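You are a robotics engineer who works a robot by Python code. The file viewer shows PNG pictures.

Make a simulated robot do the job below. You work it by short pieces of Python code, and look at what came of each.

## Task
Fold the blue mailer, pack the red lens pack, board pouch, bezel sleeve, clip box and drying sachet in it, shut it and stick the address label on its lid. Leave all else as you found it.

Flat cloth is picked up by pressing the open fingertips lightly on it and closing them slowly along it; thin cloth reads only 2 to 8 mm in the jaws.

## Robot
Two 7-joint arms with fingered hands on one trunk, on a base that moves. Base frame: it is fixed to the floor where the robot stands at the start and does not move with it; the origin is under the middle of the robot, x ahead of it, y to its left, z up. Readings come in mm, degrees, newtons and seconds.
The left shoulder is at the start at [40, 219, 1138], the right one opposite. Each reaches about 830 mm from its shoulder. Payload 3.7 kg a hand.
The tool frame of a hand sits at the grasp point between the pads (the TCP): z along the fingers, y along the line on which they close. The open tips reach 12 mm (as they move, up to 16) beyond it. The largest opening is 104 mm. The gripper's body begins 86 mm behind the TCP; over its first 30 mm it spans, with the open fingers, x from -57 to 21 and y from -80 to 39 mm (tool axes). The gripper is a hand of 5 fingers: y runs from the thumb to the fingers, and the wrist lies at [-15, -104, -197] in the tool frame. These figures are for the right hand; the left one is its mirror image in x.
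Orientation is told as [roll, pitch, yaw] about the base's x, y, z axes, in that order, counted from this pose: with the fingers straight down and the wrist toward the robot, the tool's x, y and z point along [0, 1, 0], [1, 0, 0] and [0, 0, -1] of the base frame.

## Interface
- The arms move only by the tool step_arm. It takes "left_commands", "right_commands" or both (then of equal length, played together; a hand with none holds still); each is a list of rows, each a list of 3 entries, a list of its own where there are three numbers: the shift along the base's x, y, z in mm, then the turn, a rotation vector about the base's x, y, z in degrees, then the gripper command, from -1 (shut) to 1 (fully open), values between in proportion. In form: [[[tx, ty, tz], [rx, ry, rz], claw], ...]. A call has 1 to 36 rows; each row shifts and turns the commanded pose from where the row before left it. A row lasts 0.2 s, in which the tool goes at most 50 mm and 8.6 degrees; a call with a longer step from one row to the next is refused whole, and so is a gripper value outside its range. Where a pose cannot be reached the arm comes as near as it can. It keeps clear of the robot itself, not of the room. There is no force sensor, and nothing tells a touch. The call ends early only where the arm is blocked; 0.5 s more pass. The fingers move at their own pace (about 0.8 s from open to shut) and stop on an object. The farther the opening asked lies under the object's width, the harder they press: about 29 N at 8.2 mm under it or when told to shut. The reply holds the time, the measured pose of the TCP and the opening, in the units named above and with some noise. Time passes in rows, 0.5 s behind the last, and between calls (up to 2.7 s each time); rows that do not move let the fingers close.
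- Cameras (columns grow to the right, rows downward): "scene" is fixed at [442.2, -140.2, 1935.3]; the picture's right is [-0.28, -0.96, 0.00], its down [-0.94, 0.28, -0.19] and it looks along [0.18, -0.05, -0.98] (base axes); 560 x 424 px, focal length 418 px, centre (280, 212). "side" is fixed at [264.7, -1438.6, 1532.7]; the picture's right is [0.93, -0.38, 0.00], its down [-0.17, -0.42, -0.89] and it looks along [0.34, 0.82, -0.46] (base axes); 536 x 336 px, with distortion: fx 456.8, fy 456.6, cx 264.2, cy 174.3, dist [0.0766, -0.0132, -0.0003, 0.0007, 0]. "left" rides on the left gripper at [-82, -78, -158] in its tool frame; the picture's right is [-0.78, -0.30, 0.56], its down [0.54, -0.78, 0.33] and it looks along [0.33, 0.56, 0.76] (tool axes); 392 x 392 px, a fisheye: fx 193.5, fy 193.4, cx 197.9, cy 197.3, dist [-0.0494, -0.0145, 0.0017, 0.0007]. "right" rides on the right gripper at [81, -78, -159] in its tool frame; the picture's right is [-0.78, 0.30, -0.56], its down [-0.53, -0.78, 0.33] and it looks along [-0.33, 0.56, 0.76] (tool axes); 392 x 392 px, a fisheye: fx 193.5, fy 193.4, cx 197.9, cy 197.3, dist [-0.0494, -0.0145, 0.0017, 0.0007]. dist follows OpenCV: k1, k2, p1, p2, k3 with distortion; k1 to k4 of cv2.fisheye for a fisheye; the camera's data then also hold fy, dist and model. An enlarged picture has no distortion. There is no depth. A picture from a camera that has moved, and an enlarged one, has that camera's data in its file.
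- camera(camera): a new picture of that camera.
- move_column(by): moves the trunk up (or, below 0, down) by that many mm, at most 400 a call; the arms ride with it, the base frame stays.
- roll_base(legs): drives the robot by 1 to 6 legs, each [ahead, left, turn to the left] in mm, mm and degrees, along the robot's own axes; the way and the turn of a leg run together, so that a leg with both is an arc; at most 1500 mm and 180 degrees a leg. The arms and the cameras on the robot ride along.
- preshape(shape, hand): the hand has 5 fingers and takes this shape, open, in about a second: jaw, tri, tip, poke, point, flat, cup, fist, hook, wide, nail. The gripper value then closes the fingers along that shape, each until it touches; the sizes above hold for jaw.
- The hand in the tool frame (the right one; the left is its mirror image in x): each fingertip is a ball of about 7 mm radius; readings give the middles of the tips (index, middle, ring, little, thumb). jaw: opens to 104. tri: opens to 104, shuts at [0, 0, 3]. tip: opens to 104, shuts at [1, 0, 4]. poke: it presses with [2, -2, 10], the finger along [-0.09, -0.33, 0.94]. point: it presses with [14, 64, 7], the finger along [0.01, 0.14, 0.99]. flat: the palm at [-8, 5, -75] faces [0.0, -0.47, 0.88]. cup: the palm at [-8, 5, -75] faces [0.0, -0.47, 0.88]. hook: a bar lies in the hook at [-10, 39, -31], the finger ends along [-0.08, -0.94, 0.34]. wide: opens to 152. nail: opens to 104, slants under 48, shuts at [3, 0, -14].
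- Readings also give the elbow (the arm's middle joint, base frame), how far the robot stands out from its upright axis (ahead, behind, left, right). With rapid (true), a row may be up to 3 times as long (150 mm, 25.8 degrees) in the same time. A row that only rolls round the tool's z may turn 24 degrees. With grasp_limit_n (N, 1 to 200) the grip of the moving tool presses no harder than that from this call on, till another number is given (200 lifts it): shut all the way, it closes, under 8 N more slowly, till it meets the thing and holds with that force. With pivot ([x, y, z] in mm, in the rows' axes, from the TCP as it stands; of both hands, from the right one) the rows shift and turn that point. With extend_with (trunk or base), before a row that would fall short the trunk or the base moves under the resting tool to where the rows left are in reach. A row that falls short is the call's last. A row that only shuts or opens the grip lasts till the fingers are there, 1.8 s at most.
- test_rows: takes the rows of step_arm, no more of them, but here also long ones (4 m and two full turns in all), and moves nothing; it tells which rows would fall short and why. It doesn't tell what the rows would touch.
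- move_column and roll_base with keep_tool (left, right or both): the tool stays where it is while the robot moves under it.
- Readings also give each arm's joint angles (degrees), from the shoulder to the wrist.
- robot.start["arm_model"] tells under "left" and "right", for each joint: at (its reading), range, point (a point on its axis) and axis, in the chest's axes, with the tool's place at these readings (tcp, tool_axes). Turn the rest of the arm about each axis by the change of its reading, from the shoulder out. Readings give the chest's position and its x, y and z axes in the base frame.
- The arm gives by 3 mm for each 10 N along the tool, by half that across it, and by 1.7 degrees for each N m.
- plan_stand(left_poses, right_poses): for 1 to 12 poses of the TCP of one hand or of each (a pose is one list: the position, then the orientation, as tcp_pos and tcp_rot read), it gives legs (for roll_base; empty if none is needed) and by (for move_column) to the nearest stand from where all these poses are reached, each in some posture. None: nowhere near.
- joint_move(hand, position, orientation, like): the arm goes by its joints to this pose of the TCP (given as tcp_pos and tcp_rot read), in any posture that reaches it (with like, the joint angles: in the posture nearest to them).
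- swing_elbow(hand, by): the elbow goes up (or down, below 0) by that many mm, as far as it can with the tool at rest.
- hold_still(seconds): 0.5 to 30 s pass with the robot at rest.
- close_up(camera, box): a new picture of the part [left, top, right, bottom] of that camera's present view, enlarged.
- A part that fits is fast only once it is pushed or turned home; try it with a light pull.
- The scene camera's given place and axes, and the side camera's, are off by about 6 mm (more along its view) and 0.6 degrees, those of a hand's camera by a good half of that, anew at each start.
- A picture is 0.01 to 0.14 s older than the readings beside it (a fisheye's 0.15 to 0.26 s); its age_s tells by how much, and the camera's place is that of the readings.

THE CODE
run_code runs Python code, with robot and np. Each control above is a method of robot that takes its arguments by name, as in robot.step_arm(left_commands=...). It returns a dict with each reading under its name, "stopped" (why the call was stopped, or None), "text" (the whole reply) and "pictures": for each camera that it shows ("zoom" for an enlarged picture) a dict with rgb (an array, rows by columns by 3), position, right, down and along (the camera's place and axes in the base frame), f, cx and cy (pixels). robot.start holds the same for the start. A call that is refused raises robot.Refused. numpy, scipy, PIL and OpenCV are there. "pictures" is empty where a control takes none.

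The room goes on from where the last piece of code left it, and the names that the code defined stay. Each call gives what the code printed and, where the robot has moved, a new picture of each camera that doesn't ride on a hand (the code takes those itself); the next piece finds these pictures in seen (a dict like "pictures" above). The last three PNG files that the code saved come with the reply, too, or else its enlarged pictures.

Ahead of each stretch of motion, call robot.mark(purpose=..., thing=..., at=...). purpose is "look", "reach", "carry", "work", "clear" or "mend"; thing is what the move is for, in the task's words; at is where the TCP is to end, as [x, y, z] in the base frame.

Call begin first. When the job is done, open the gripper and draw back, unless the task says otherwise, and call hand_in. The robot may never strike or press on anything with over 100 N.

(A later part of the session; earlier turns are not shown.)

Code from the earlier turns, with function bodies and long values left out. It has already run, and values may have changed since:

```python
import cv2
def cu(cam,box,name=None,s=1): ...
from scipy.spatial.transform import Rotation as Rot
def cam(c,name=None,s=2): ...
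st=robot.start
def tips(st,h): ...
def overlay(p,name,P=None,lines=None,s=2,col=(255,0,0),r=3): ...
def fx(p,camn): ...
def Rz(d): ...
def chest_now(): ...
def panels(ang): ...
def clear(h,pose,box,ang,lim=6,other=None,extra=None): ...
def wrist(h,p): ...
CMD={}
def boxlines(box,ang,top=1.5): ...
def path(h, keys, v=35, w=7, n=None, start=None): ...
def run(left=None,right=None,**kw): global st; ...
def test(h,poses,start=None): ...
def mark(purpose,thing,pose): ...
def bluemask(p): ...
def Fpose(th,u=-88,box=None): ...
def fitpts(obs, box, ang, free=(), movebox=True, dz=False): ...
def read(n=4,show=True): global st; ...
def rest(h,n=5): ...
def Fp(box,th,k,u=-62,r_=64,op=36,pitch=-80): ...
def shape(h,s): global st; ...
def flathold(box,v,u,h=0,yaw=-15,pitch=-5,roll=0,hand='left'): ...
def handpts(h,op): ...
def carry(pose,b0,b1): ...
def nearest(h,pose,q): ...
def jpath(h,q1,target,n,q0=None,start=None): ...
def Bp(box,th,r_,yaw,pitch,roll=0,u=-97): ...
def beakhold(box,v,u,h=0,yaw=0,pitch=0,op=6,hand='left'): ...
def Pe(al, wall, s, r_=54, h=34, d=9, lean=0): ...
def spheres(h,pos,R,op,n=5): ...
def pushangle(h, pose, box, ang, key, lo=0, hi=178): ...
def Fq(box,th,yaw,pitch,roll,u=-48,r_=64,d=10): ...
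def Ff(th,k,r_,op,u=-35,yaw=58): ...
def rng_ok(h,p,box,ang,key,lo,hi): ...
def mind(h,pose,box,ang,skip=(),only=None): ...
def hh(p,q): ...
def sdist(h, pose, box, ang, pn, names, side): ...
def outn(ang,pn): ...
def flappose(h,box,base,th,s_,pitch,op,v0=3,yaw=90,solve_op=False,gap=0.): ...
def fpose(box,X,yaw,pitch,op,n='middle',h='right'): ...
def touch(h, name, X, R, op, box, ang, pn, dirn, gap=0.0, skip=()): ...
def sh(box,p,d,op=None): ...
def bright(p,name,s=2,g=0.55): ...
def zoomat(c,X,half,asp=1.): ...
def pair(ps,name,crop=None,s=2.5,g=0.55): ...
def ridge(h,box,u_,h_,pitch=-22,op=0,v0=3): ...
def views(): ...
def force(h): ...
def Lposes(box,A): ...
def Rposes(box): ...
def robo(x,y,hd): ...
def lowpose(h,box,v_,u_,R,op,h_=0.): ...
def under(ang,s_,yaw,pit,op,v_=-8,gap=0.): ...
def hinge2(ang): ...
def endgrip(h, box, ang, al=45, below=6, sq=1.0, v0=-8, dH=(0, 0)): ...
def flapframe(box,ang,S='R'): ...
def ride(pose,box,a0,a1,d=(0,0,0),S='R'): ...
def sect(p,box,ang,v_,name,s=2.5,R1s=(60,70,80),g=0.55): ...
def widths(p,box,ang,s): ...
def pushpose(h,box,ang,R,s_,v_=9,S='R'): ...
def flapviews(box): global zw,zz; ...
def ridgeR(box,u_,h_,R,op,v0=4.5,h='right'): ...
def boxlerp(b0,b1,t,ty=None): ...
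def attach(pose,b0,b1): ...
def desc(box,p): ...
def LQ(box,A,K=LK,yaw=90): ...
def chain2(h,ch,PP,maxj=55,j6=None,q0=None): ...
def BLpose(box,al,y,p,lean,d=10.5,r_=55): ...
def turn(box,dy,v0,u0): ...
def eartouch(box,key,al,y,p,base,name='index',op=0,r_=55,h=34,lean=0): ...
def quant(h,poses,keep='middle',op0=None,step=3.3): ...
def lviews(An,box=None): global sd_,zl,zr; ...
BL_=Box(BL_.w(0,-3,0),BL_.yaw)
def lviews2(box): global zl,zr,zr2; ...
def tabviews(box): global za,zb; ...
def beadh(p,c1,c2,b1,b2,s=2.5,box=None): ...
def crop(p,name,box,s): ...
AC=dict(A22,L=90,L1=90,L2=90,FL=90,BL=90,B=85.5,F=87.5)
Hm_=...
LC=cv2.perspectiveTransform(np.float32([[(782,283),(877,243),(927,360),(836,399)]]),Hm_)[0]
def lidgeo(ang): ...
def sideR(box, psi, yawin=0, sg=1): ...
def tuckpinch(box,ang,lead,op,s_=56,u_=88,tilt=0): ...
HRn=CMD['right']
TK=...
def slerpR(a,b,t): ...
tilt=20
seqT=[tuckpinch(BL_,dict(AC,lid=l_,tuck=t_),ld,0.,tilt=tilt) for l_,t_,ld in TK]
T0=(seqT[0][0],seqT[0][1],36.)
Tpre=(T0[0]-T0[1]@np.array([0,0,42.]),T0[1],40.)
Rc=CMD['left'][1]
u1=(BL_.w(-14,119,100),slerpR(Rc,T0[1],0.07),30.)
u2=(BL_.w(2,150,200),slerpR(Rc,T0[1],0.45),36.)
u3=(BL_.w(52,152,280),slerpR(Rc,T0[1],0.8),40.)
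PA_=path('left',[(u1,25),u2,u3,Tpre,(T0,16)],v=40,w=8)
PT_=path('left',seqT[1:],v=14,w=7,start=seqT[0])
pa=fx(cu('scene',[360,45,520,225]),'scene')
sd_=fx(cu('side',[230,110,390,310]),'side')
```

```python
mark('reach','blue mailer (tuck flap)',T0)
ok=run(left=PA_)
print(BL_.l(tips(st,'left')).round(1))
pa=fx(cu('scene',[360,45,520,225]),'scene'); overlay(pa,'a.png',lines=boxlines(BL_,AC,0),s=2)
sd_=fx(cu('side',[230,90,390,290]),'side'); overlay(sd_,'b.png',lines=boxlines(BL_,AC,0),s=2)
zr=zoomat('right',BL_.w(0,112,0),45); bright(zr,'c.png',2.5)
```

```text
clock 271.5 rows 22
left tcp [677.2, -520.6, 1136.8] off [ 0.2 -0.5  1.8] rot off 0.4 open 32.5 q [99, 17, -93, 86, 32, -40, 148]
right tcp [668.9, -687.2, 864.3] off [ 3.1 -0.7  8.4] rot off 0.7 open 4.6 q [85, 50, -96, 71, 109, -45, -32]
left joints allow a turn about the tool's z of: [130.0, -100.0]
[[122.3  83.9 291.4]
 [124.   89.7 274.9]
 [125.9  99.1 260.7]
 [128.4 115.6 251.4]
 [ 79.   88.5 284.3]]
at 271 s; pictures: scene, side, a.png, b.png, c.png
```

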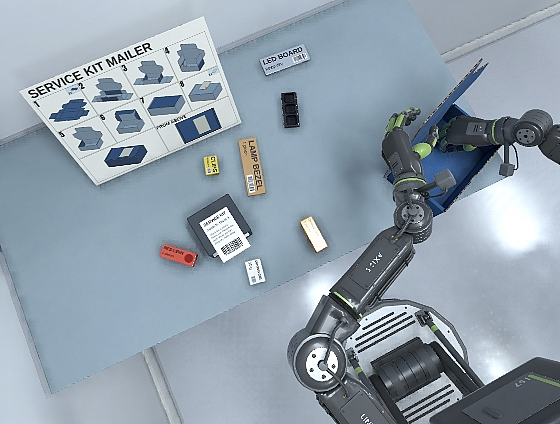

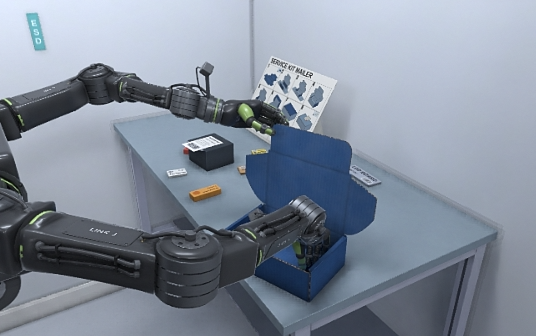

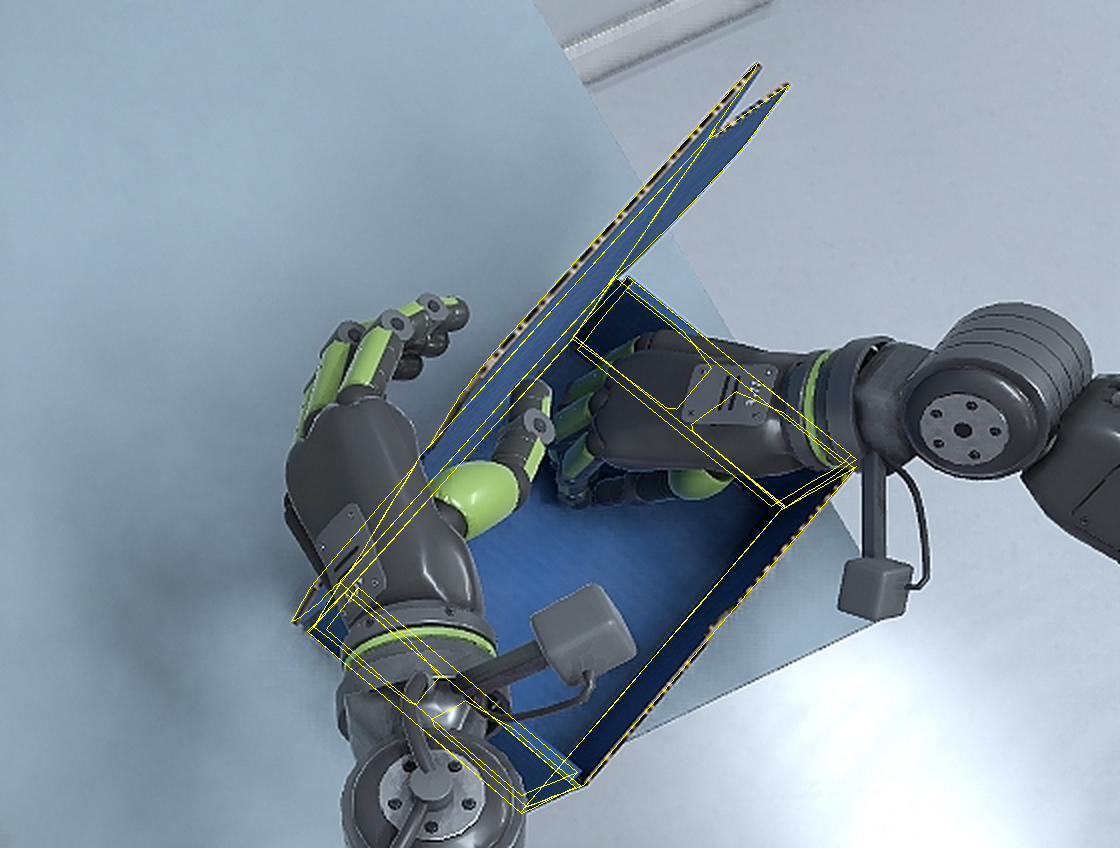

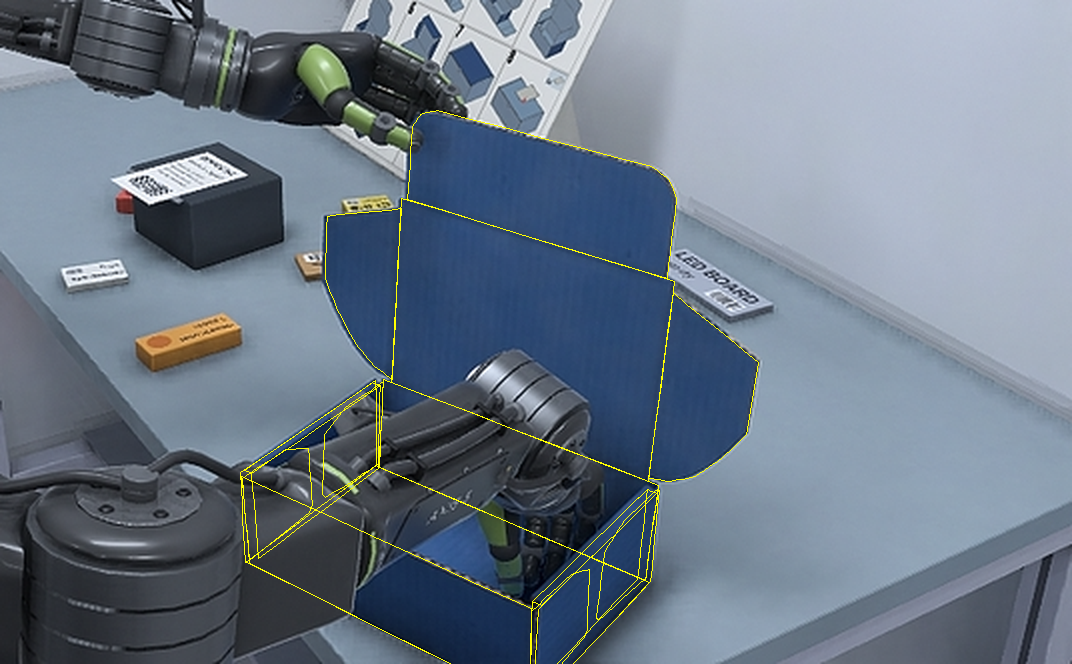

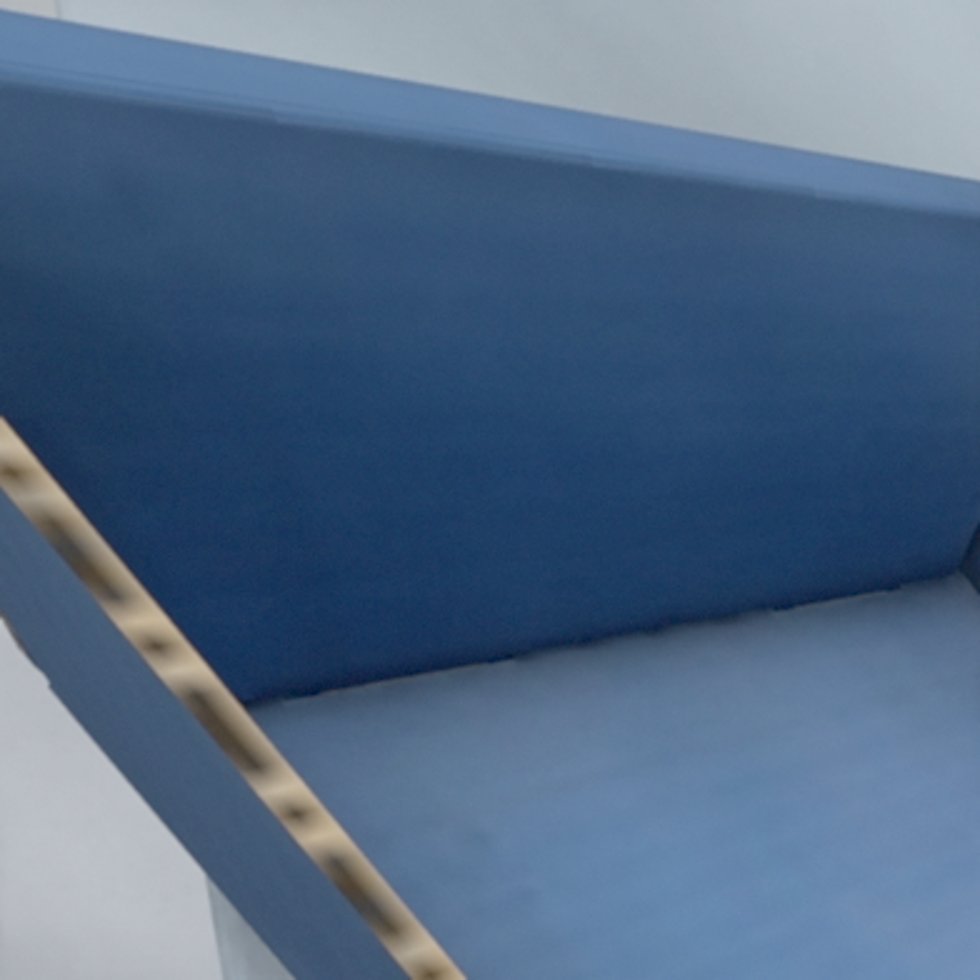

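```python
mark('work','blue mailer (tuck flap)',PT_[-1])
ok=run(left=[seqT[0]],grasp_limit_n=22)
print(BL_.l(tips(st,'left')).round(1))
ok=run(left=PT_[:7])
print((force('left')@Rz(BL_.yaw)).round(),BL_.l(tips(st,'left')).round(1))
An=dict(AC,lid=-3,tuck=44)
pa=fx(cu('scene',[360,45,520,225]),'scene'); overlay(pa,'a.png',lines=boxlines(BL_,An,0),s=2)
sd_=fx(cu('side',[230,90,390,290]),'side'); overlay(sd_,'b.png',lines=boxlines(BL_,An,0),s=2)
```

```text
clock 273.7 rows 1
left tcp [677.1, -521.1, 1136.4] off [ 0.1 -1.   1.4] rot off 0.4 open 0.1 q [99, 17, -93, 86, 32, -40, 148]
right tcp [668.8, -687.2, 864.3] off [ 3.  -0.7  8.4] rot off 0.7 open 4.6 q [85, 50, -96, 71, 109, -45, -32]
left joints allow a turn about the tool's z of: [130.0, -100.0]
[[105.   84.3 290.6]
 [104.5  90.5 274. ]
 [103.2  99.2 260.8]
 [101.7 115.4 250.4]
 [ 92.   87.1 285.5]]
clock 275.6 rows 7
left tcp [652.3, -535.2, 1128.0] off [-0.6 -0.8  1.8] rot off 0.3 open 0.1 q [85, 17, -93, 92, -29, -48, 151]
right tcp [668.6, -687.0, 864.5] off [ 2.8 -0.5  8.6] rot off 0.8 open 4.6 q [86, 50, -98, 71, 110, -45, -32]
left joints allow a turn about the tool's z of: [40.0, -150.0]
[-6. -4. 12.] [[ 74.   83.1 287.1]
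 [ 79.   92.5 269.4]
 [ 88.  101.2 260.1]
 [ 97.6 115.7 254.6]
 [ 64.2  87.2 279.8]]
at 276 s; pictures: scene, side, a.png, b.png
```

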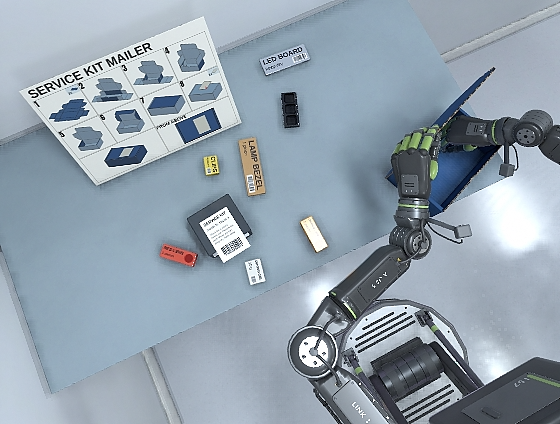

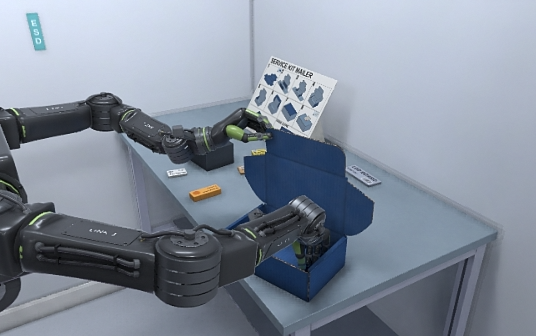

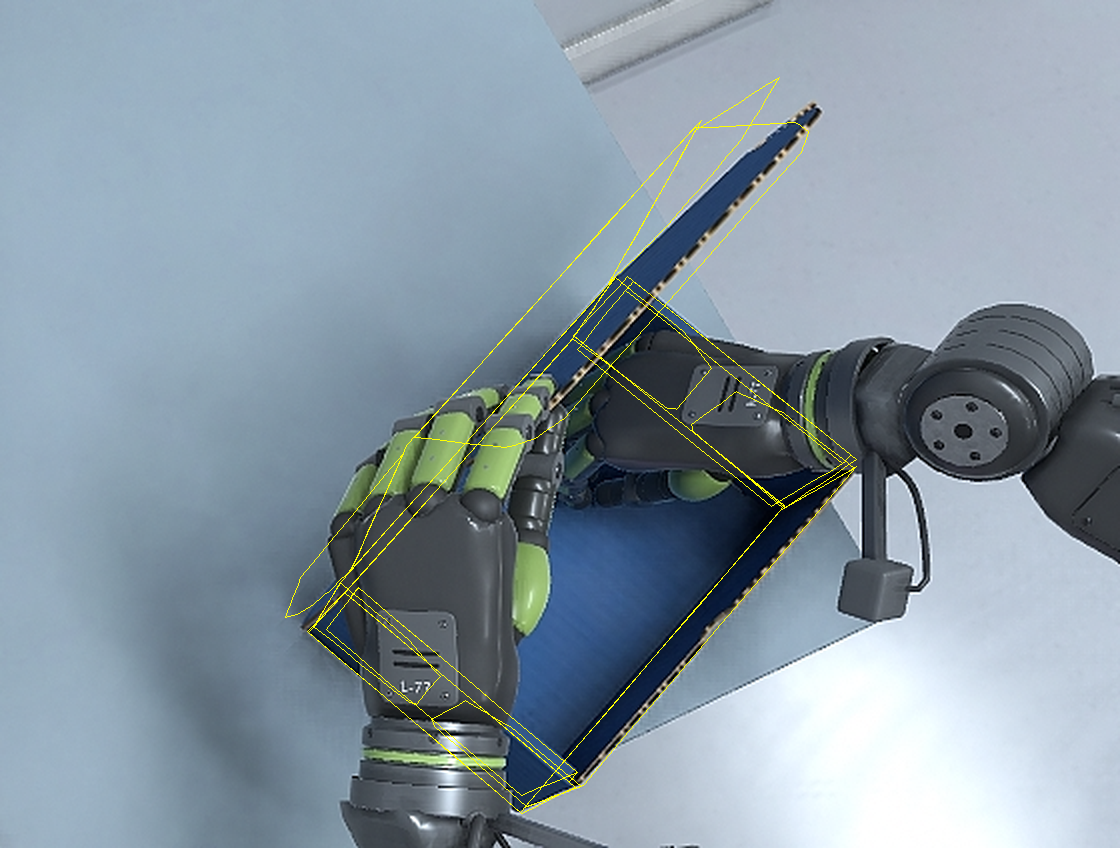

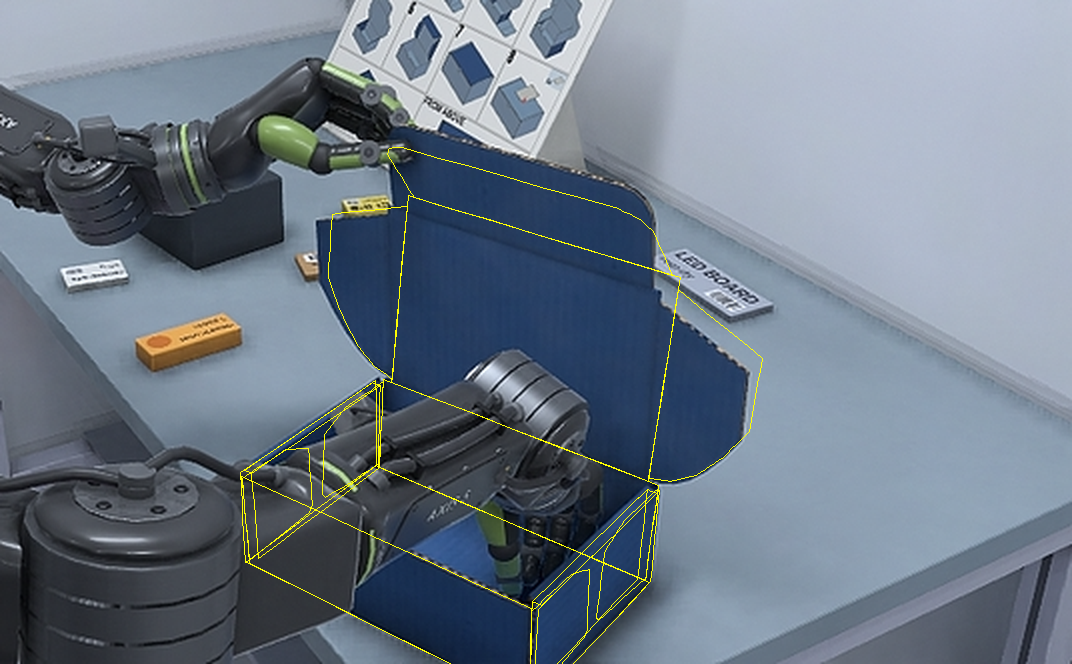

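```python
print(panels({})['WR'].round(),panels({})['tuck'].round())
b_,An=fitpts([(sd_,317,222,2,'WL',5),(sd_,749,374,2,'WR',5),(sd_,657,290,2,'lid',2) if False else (sd_,657,290,2,'lid',1),(pa,812,103,2,'WR',5)][0:2]+[(pa,812,103,2,'WR',5)],BL_,AC,('lid',),False)
for t_ in (5,12,20):
    H,Cc,dl,nl,dt,nt,lam,phi=lidgeo(dict(An,tuck=t_)); T_=BL_.l(tips(st,'left'))
    print(t_,lam,((T_-Cc)@nt).round(1),((T_-Cc)@dt).round(1))
An['tuck']=12
overlay(pa,'a.png',lines=boxlines(BL_,An,0),s=2); overlay(sd_,'b.png',lines=boxlines(BL_,An,0),s=2)
bright(zoomat('left',BL_.w(70,90,270),60),'c.png',2)
print(st['left_fingertips'])
```

```text
[[ 158. -110.   -2.]
 [ 163. -128.   -2.]
 [ 176. -146.   -2.]
 [ 197. -164.   -2.]
 [ 222. -179.   -2.]
 [ 274. -179.   -2.]
 [ 298. -110.   -2.]] [[ 306. -105.   -2.]
 [ 306.  105.   -2.]
 [ 362.  104.   -2.]
 [ 373.   98.   -2.]
 [ 379.   84.   -2.]
 [ 379.  -84.   -2.]
 [ 373.  -98.   -2.]
 [ 362. -104.   -2.]]
fit [637.5, -648.8, 30.5, 6.7] res [-1.  -0.  -0.3 -1.1 -0.3  0.2  0.  -0.  -0. ]
5 2.2259299124195673 [ 4.2  6.9 14.7 23.6 -6.4] [59.4 41.3 30.8 24.2 53.4]
12 2.2259299124195673 [11.4 11.9 18.4 26.3  0.1] [58.4 40.1 28.8 21.2 53.7]
20 2.2259299124195673 [19.4 17.4 22.2 29.   7.6] [56.3 38.1 25.9 17.3 53.2]
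[[-6.3, 9.8, 5.4], [11.5, 0.1, 2.0], [26.7, -0.8, -1.7], [41.8, 1.6, -11.7], [-7.1, -2.2, 0.8]]
at 276 s; pictures: a.png, b.png, c.png
```

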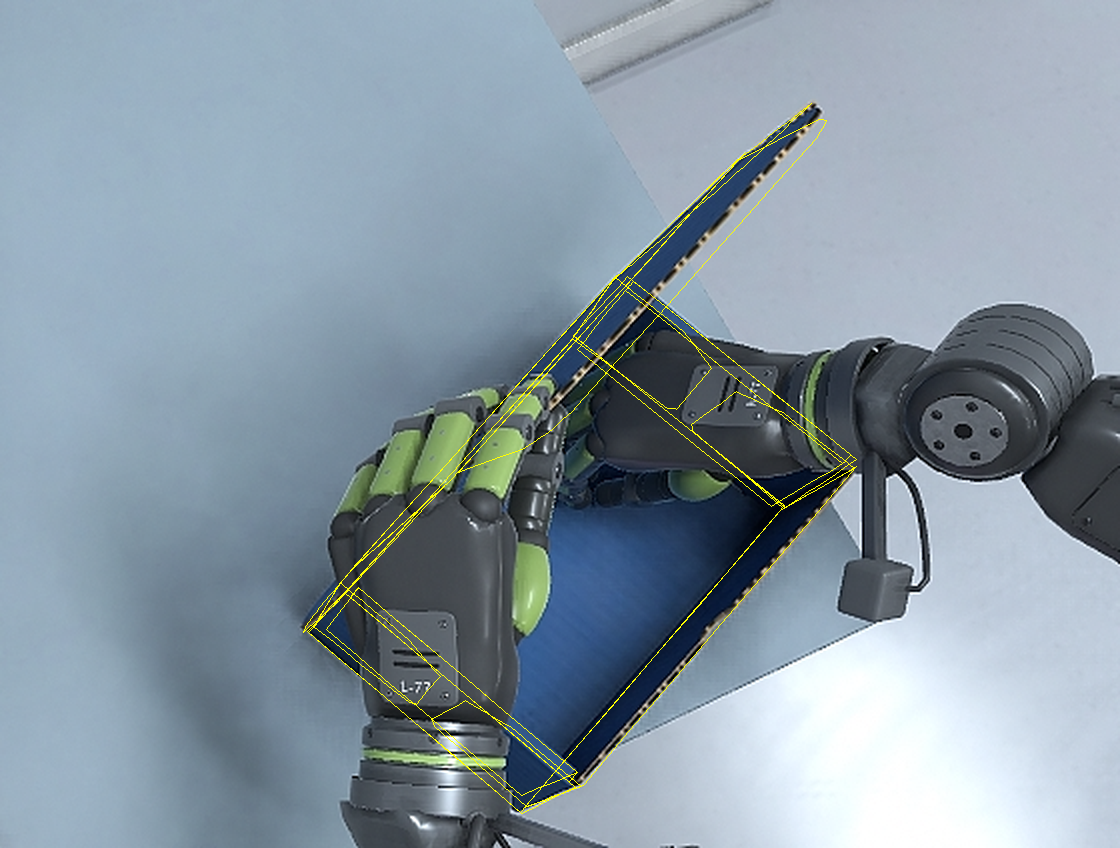

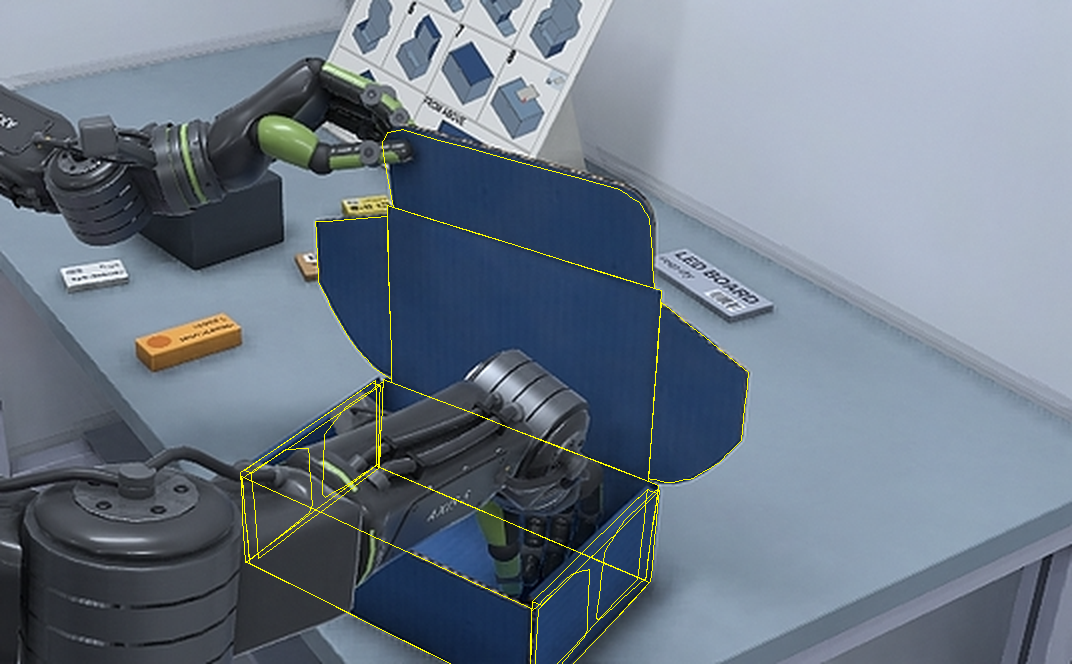

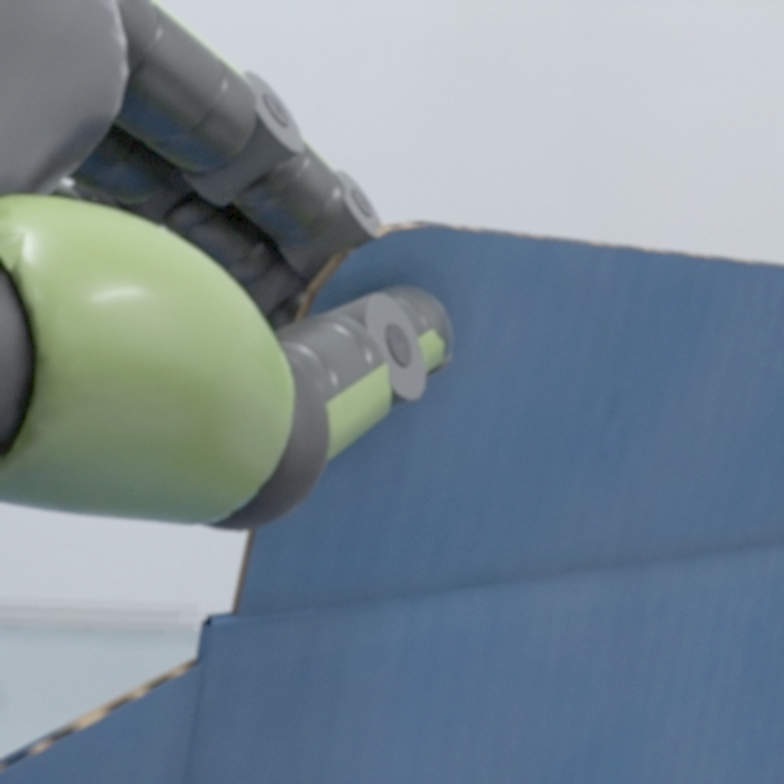

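```python
def tuckpin(lam,th,psi,bias,s_=54,op=0.):
    an=dict(AC,lid=lam+90-AC['B'],tuck=th); H,Cc,dl,nl,dt,nt,_,phi=lidgeo(an); X=Cc+s_*dt; X=X-bias*(X-H)/np.linalg.norm(X-H)
    R=sideR(BL_,psi,tilt); return (BL_.w(X+[0,88,0])-R@np.array([0,0,3.]),R,op),an
TK2=[(12,12,56,10),(14,30,66,10),(12,50,80,9),(4,70,92,6),(-4,86,100,4),(-8,95,102,4)]
S2_=[tuckpin(*k) for k in TK2]
print(desc(BL_,CMD['left']))
for p,an in S2_: print(desc(BL_,p),clear('left',p,BL_,an,lim=10,other=HRn),clear('right',HRn,BL_,an,lim=10))
P_=path('left',[p for p,_ in S2_[:3]],v=12,w=6)
ok=run(left=P_,grasp_limit_n=200)
print((force('left')@Rz(BL_.yaw)).round(),BL_.l(tips(st,'left')).round(1))
An=S2_[2][1]
pa=fx(cu('scene',[360,45,520,225]),'scene'); overlay(pa,'a.png',lines=boxlines(BL_,An,0),s=2)
sd_=fx(cu('side',[230,90,390,290]),'side'); overlay(sd_,'b.png',lines=boxlines(BL_,An,0),s=2)
bright(zoomat('left',BL_.l(CMD['left'][0])*0+CMD['left'][0],60),'c.png',2)
```

```text
([71.3, 90.8, 275.3], [-70.0, -47.0, -0.0], 0)
([31.6, 90.8, 264.7], [-70.0, -56.0, 0.0], 0) ['tuck:index -9'] ['base:middle -6', 'table:middleN -6', 'frame:middleN -6']
([11.9, 90.8, 253.2], [-70.0, -66.0, 0.0], 0) ['tuck:index -9'] ['base:middle -6', 'table:middleN -6', 'frame:middleN -6']
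([6.8, 90.8, 241.8], [-70.0, -80.0, -0.0], 0) ['tuck:index -9'] ['base:middle -6', 'table:middleN -6', 'frame:middleN -6']
([21.8, 90.8, 236.6], [110.0, -88.0, -180.0], 0) ['tuck:index -9'] ['base:middle -6', 'table:middleN -6', 'frame:middleN -6']
([40.3, 90.8, 230.9], [110.0, -80.0, 180.0], 0) ['tuck:index -7'] ['base:middle -6', 'table:middleN -6', 'frame:middleN -6']
([50.1, 90.8, 225.0], [110.0, -78.0, 180.0], 0) ['tuck:index -7'] ['base:middle -6', 'table:middleN -6', 'frame:middleN -6']
clock 277.7 rows 8
left tcp [592.7, -569.6, 1100.3] off [-4.6 -2.5  7.6] rot off 0.6 open 0.1 q [79, 15, -101, 92, -66, -59, 149]
right tcp [670.0, -687.2, 863.9] off [ 4.2 -0.7  8. ] rot off 0.9 open 4.6 q [85, 49, -98, 70, 110, -44, -32]
left joints allow a turn about the tool's z of: [200.0, -160.0]
[-32.  -6.  50.] [[ -1.3  83.9 261. ]
 [ 12.7  90.5 251.3]
 [ 25.8 100.9 243.1]
 [ 36.7 116.3 245. ]
 [ -4.1  87.9 247.8]]
at 278 s; pictures: scene, side, a.png, b.png, c.png
```

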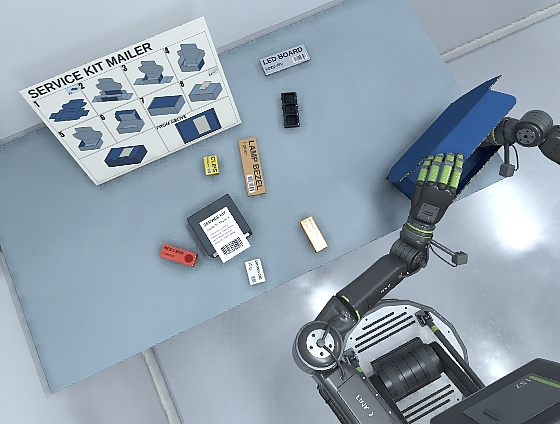

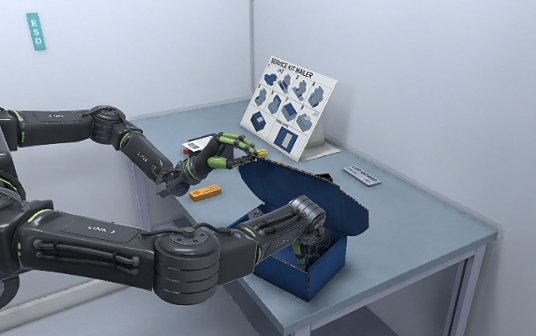

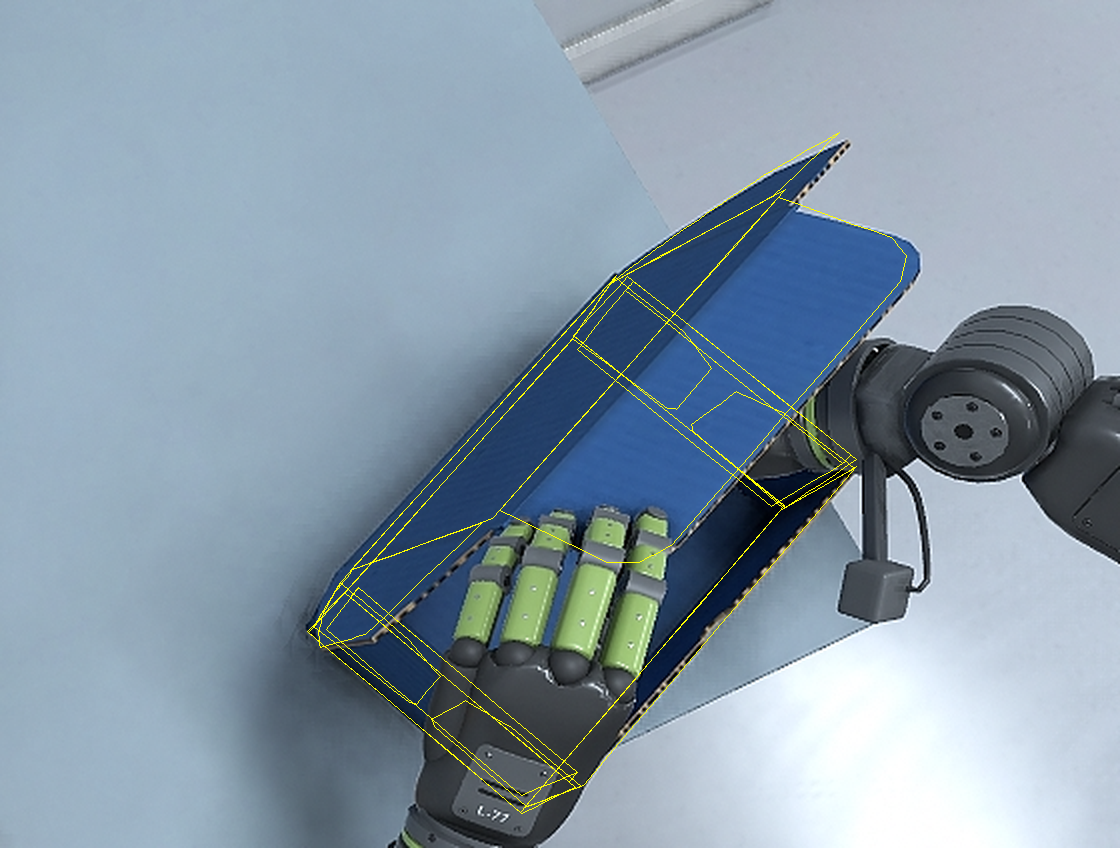

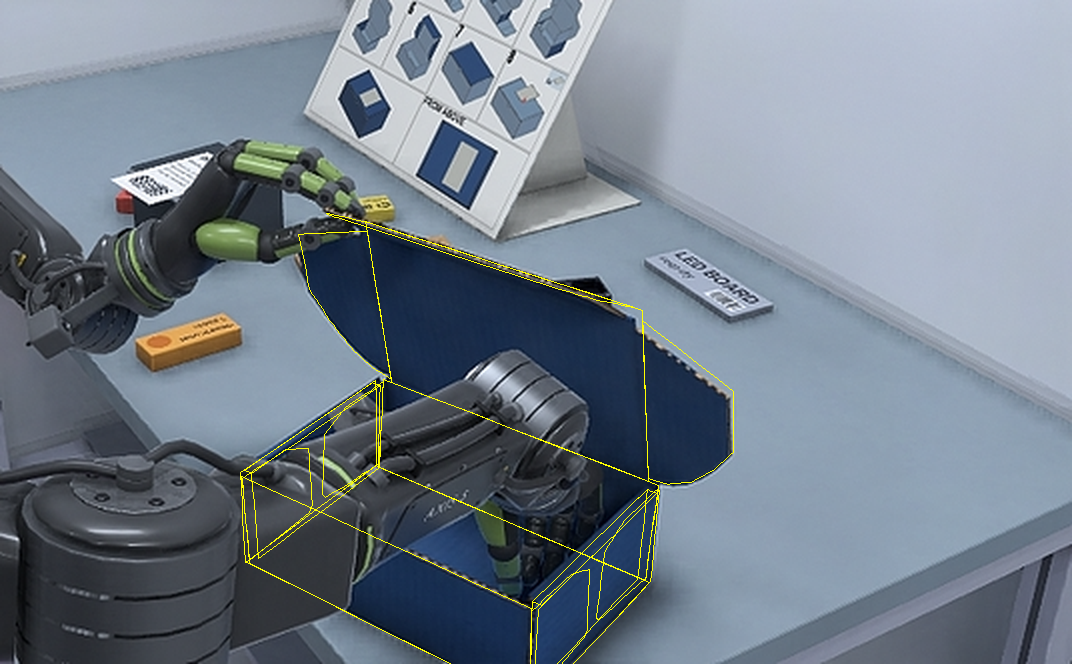

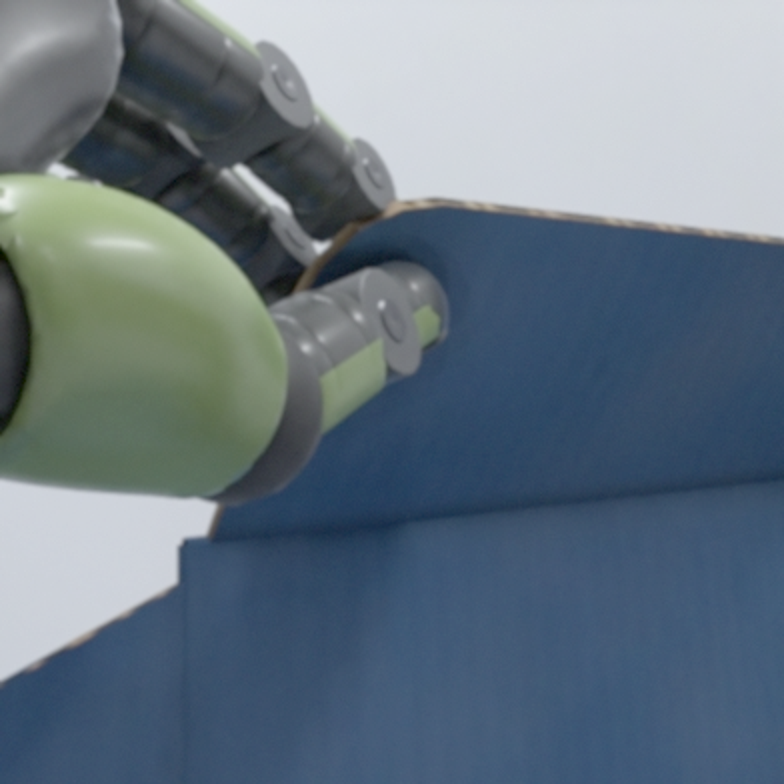

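```python
P,R_=rest('left'); rest('right')
print((P-CMD['left'][0])@Rz(BL_.yaw), CMD['left'][1].T@(P-CMD['left'][0]))
b_,An=fitpts([(sd_,731,396,2,'WR',5),(pa,848,143,2,'WR',5),(pa,797,212,2,'tuck',0),(pa,375,641,2,'WL',5),(pa,912,281,2,'tuck',5)],BL_,An,('lid','tuck'),False)
H,Cc,dl,nl,dt,nt,lam,phi=lidgeo(An); T_=BL_.l(tips(st,'left')); print(lam,phi,((T_-Cc)@nt).round(1),((T_-Cc)@dt).round(1))
print(clear('right',HRn,BL_,An,lim=20))
bright(fx(cam('right'),'right'),'a.png',2.5)
```

```text
left pos [ 593.8 -569.  1101.4] sd [0. 0. 0.] off [-3.5 -1.9  8.7] rot [0.13, -0.6, 0.11]
right pos [ 668.4 -688.7  864.6] sd [0. 0. 0.] off [ 2.6 -2.2  8.7] rot [0.53, -0.56, -0.39]
[-3.9  0.1  8.7] [-5.   7.9 -2. ]
fit [637.5, -648.8, 30.5, 19.6, 39.9] res [-1.1  1.3 -0.4 -0.4 -3.8 -1.1  0.1  1.6  1.  -0.   0.  -0.  -0. ]
15.120117672629554 55.01159854676437 [ 5.7  5.7  6.5 14.3 -6.7] [58.9 42.  26.5 18.7 53.7]
['base:middle -6', 'table:middleN -6', 'frame:middleN -6']
at 278 s; pictures: a.png
```

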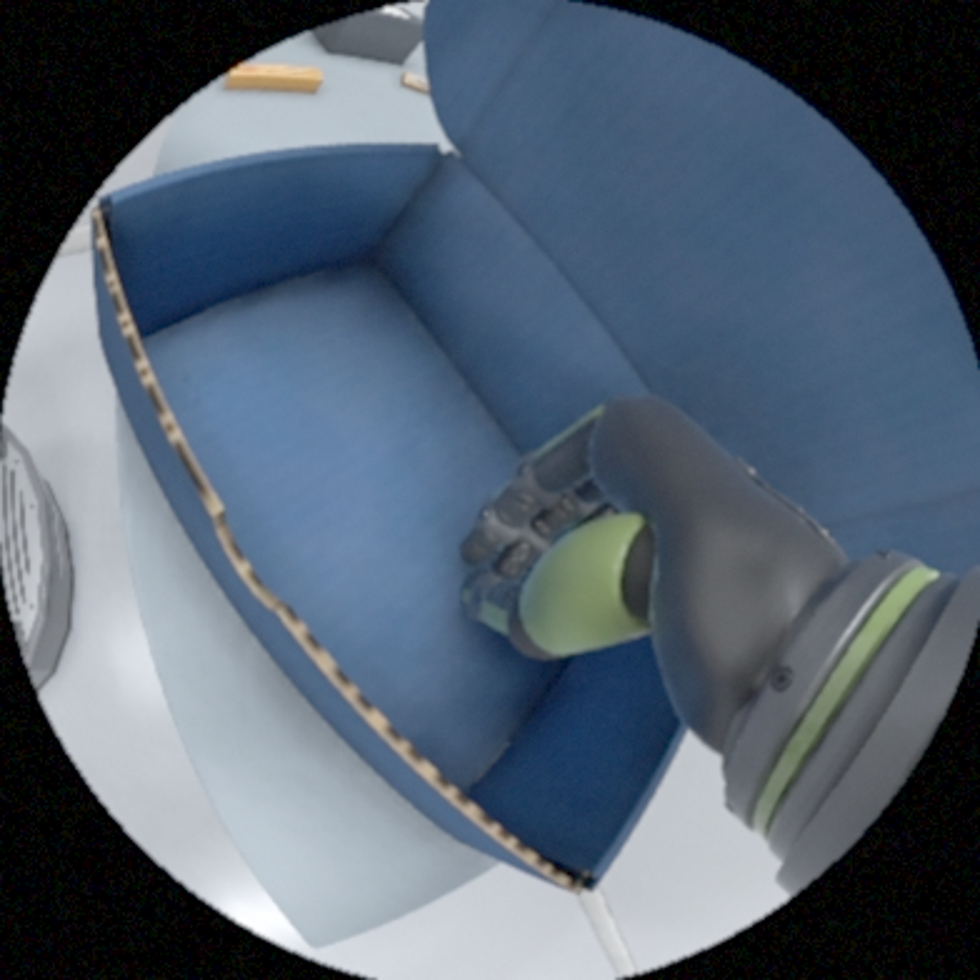

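```python
TK3=[(9,58,88,8),(2,74,96,7),(-4,86,101,6),(-7,95,103,6)]
S3_=[tuckpin(*k) for k in TK3]
P_=path('left',[p for p,_ in S3_],v=10,w=6)
ok=run(left=P_)
print((force('left')@Rz(BL_.yaw)).round(),BL_.l(tips(st,'left')).round(1))
An=S3_[-1][1]
pa=fx(cu('scene',[360,45,520,225]),'scene'); overlay(pa,'a.png',lines=boxlines(BL_,An,0),s=2)
sd_=fx(cu('side',[230,90,390,290]),'side'); overlay(sd_,'b.png',lines=boxlines(BL_,An,0),s=2)
```

```text
clock 279.3 rows 6
left tcp [630.9, -548.4, 1078.6] off [-1.8 -2.2  5.3] rot off 0.5 open 0.1 q [81, 11, -110, 70, -90, -64, 162]
right tcp [670.1, -687.1, 863.9] off [ 4.3 -0.6  8. ] rot off 0.9 open 4.6 q [86, 49, -98, 71, 110, -44, -32]
left joints allow a turn about the tool's z of: [230.0, -200.0]
[-18.  -5.  35.] [[ 39.6  82.9 234.8]
 [ 56.9  89.2 235.9]
 [ 70.   98.9 234.5]
 [ 79.2 115.2 237.3]
 [ 42.6  88.1 224.2]]
at 279 s; pictures: scene, side, a.png, b.png
```

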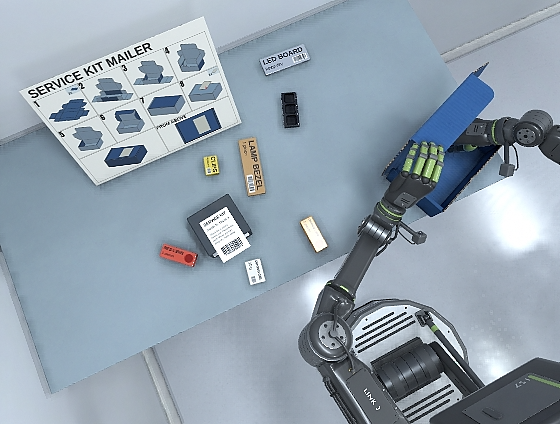

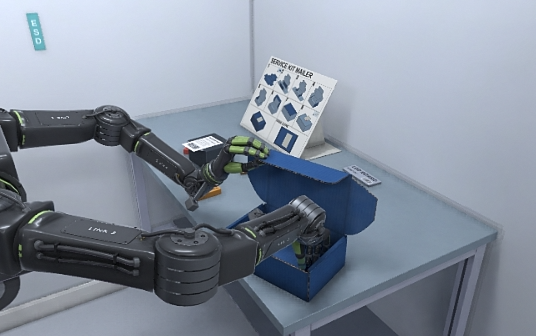

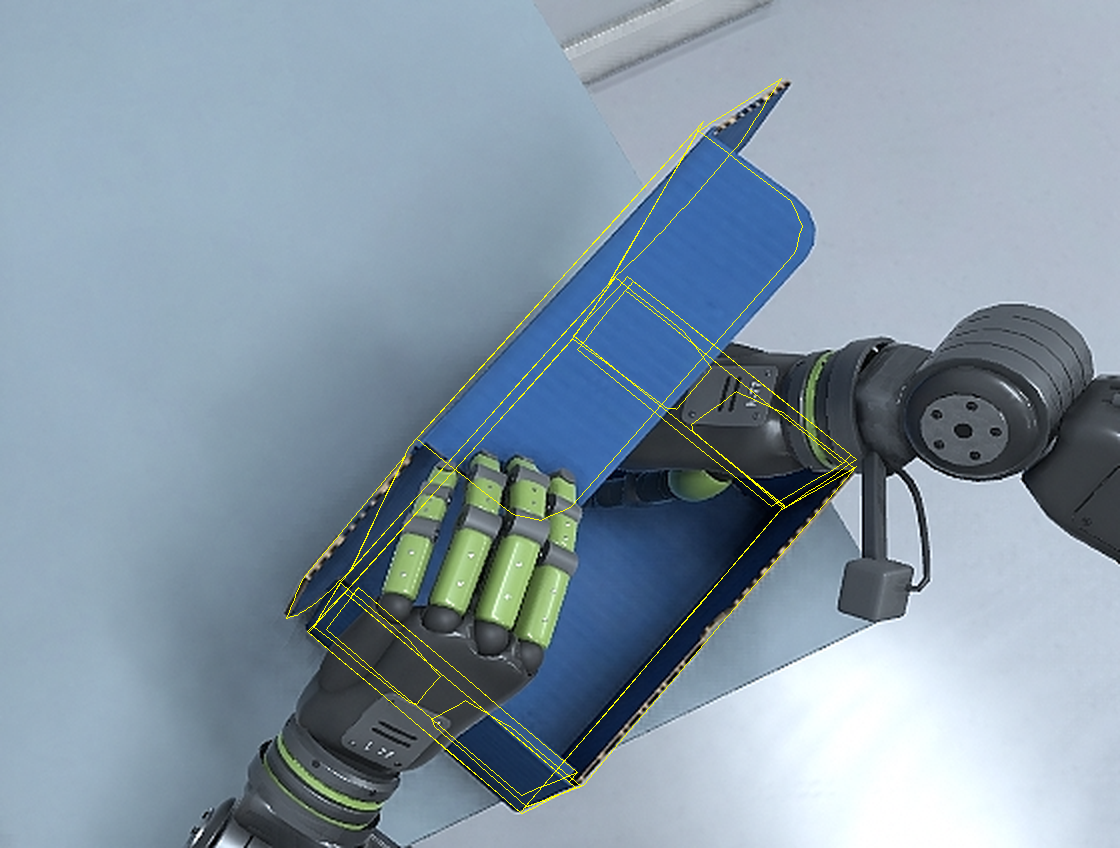

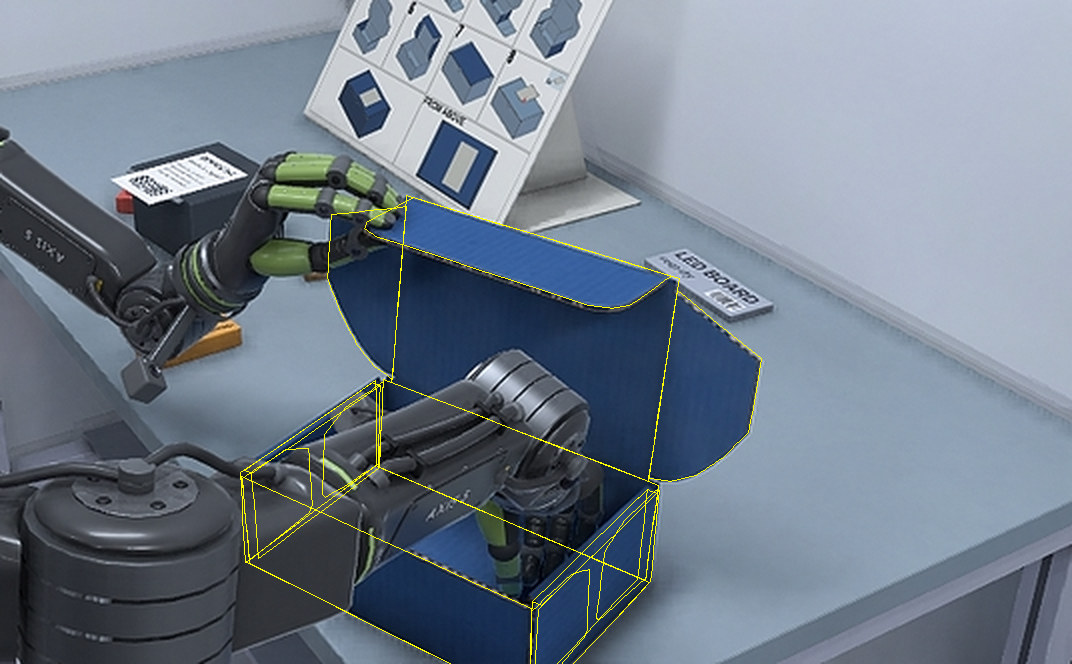

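```python
def wingpose(h,box,lam,th,w_,l_,yaw,pitch,tuck=50,gap=0.,base=None):
    sg=1 if h=='left' else -1; key='WL' if sg>0 else 'WR'
    an=dict(base or AC,tuck=tuck); an['B']=min(90,max(85.5,90+lam)); an['lid']=lam+90-an['B']; an[key]=th
    H,Cc,dl,nl,dt,nt,_,_=lidgeo(an); t=np.radians(th); U=np.array([0,sg,0.])
    e=U*np.cos(t)-nl*np.sin(t); n=nl*np.cos(t)+U*np.sin(t)
    X=H+l_*dl+110.5*U+w_*e+9*n
    p=touch(h,'index',X,box.R(sg*yaw,pitch),0.,box,an,[key],-n,gap=gap)
    return p,an
WK=[(-4.5,0,52,88,-90,-58,7),(10,22,52,90,-86,-58,0),(15,48,52,92,-78,-58,0),(9,75,50,90,-66,-58,0),(2,100,49,88,-53,-58,0),(-5,128,49,86,-40,-58,0)]
SW=[wingpose('left',BL_,la,th,w_,l_,y,p,gap=gp) for la,th,w_,l_,y,p,gp in WK]
for p,an in SW: print(desc(BL_,p),clear('left',p,BL_,an,lim=14,other=HRn),clear('right',HRn,BL_,an,lim=10)[3:])
c0=CMD['left']; W0=SW[0][0]
r1=(BL_.w(52,98,243),slerpR(c0[1],W0[1],0.15),54.); r2=(BL_.w(54,150,250),slerpR(c0[1],W0[1],0.4),44.); r3=(BL_.w(78,216,218),slerpR(c0[1],W0[1],0.75),10.); r4=sh(BL_,W0,(5,48,10))
PA_=path('left',[(r1,12),r2,r3,r4,(W0,20)],v=32,w=8)
An=dict(AC,tuck=50)
for p in PA_: print(desc(BL_,p),clear('left',p,BL_,An,lim=9,other=HRn))
PW1=path('left',[p for p,_ in SW[1:3]],v=16,w=6,start=W0); PW2=path('left',[p for p,_ in SW[3:]],v=12,w=6,start=PW1[-1])
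test('left',PA_+PW1+PW2)
```

```text
([118.7, 169.6, 158.9], [0.0, -58.0, -90.0], 0) ['WL:index 7'] []
([55.7, 169.5, 159.8], [0.0, -58.0, -86.0], 0) ['WL:index -0'] []
([26.9, 161.1, 153.8], [-0.0, -58.0, -78.0], 0) ['WL:indexN -0'] []
([20.6, 143.0, 155.0], [-0.0, -58.0, -66.0], 0) ['WL:indexN -0'] []
([24.3, 122.4, 159.4], [0.0, -58.0, -53.0], 0) ['WL:indexN -0'] []
([43.6, 98.6, 162.6], [-0.0, -58.0, -40.0], 0) ['WL:indexN -0'] []
([48.9, 92.6, 233.9], [102.0, -78.0, -173.0], 36) ['tuck:middle -7']
([51.5, 97.2, 242.2], [86.0, -79.0, -159.0], 54) ['tuck:index -4']
([52.2, 120.2, 247.8], [61.0, -78.0, -136.0], 51) ['tuck:index 5']
([55.3, 155.0, 249.7], [37.0, -76.0, -115.0], 42) []
([65.0, 185.3, 240.1], [22.0, -72.0, -103.0], 28) []
([75.3, 210.9, 223.2], [13.0, -68.0, -97.0], 13) []
([90.3, 221.6, 201.8], [6.0, -63.0, -93.0], 5) []
([116.2, 220.1, 175.4], [1.0, -59.0, -90.0], 1) []
([127.6, 212.8, 165.5], [0.0, -58.0, -90.0], 0) []
([128.1, 195.6, 160.7], [0.0, -58.0, -90.0], 0) []
([118.7, 169.6, 158.9], [0.0, -58.0, -90.0], 0) ['WL:index 7']
left hand would fall short: row 4, 5, 6, 7, 8, 9 (row 4: joint 7 at its end (1 is at the shoulder); short by 7.0 mm and 1.0 degrees; another posture of the arm reaches the last pose; with extend_with the robot looks for a place from which the rows are in reach)
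left fingertips at the last pose, as now bent (base frame): [[632.0, -549.0, 1020.0], [632.0, -531.0, 1017.0], [629.0, -515.0, 1016.0], [622.0, -499.0, 1023.0], [622.0, -546.0, 1012.0]]
at 279 s; pictures: scene, side
```

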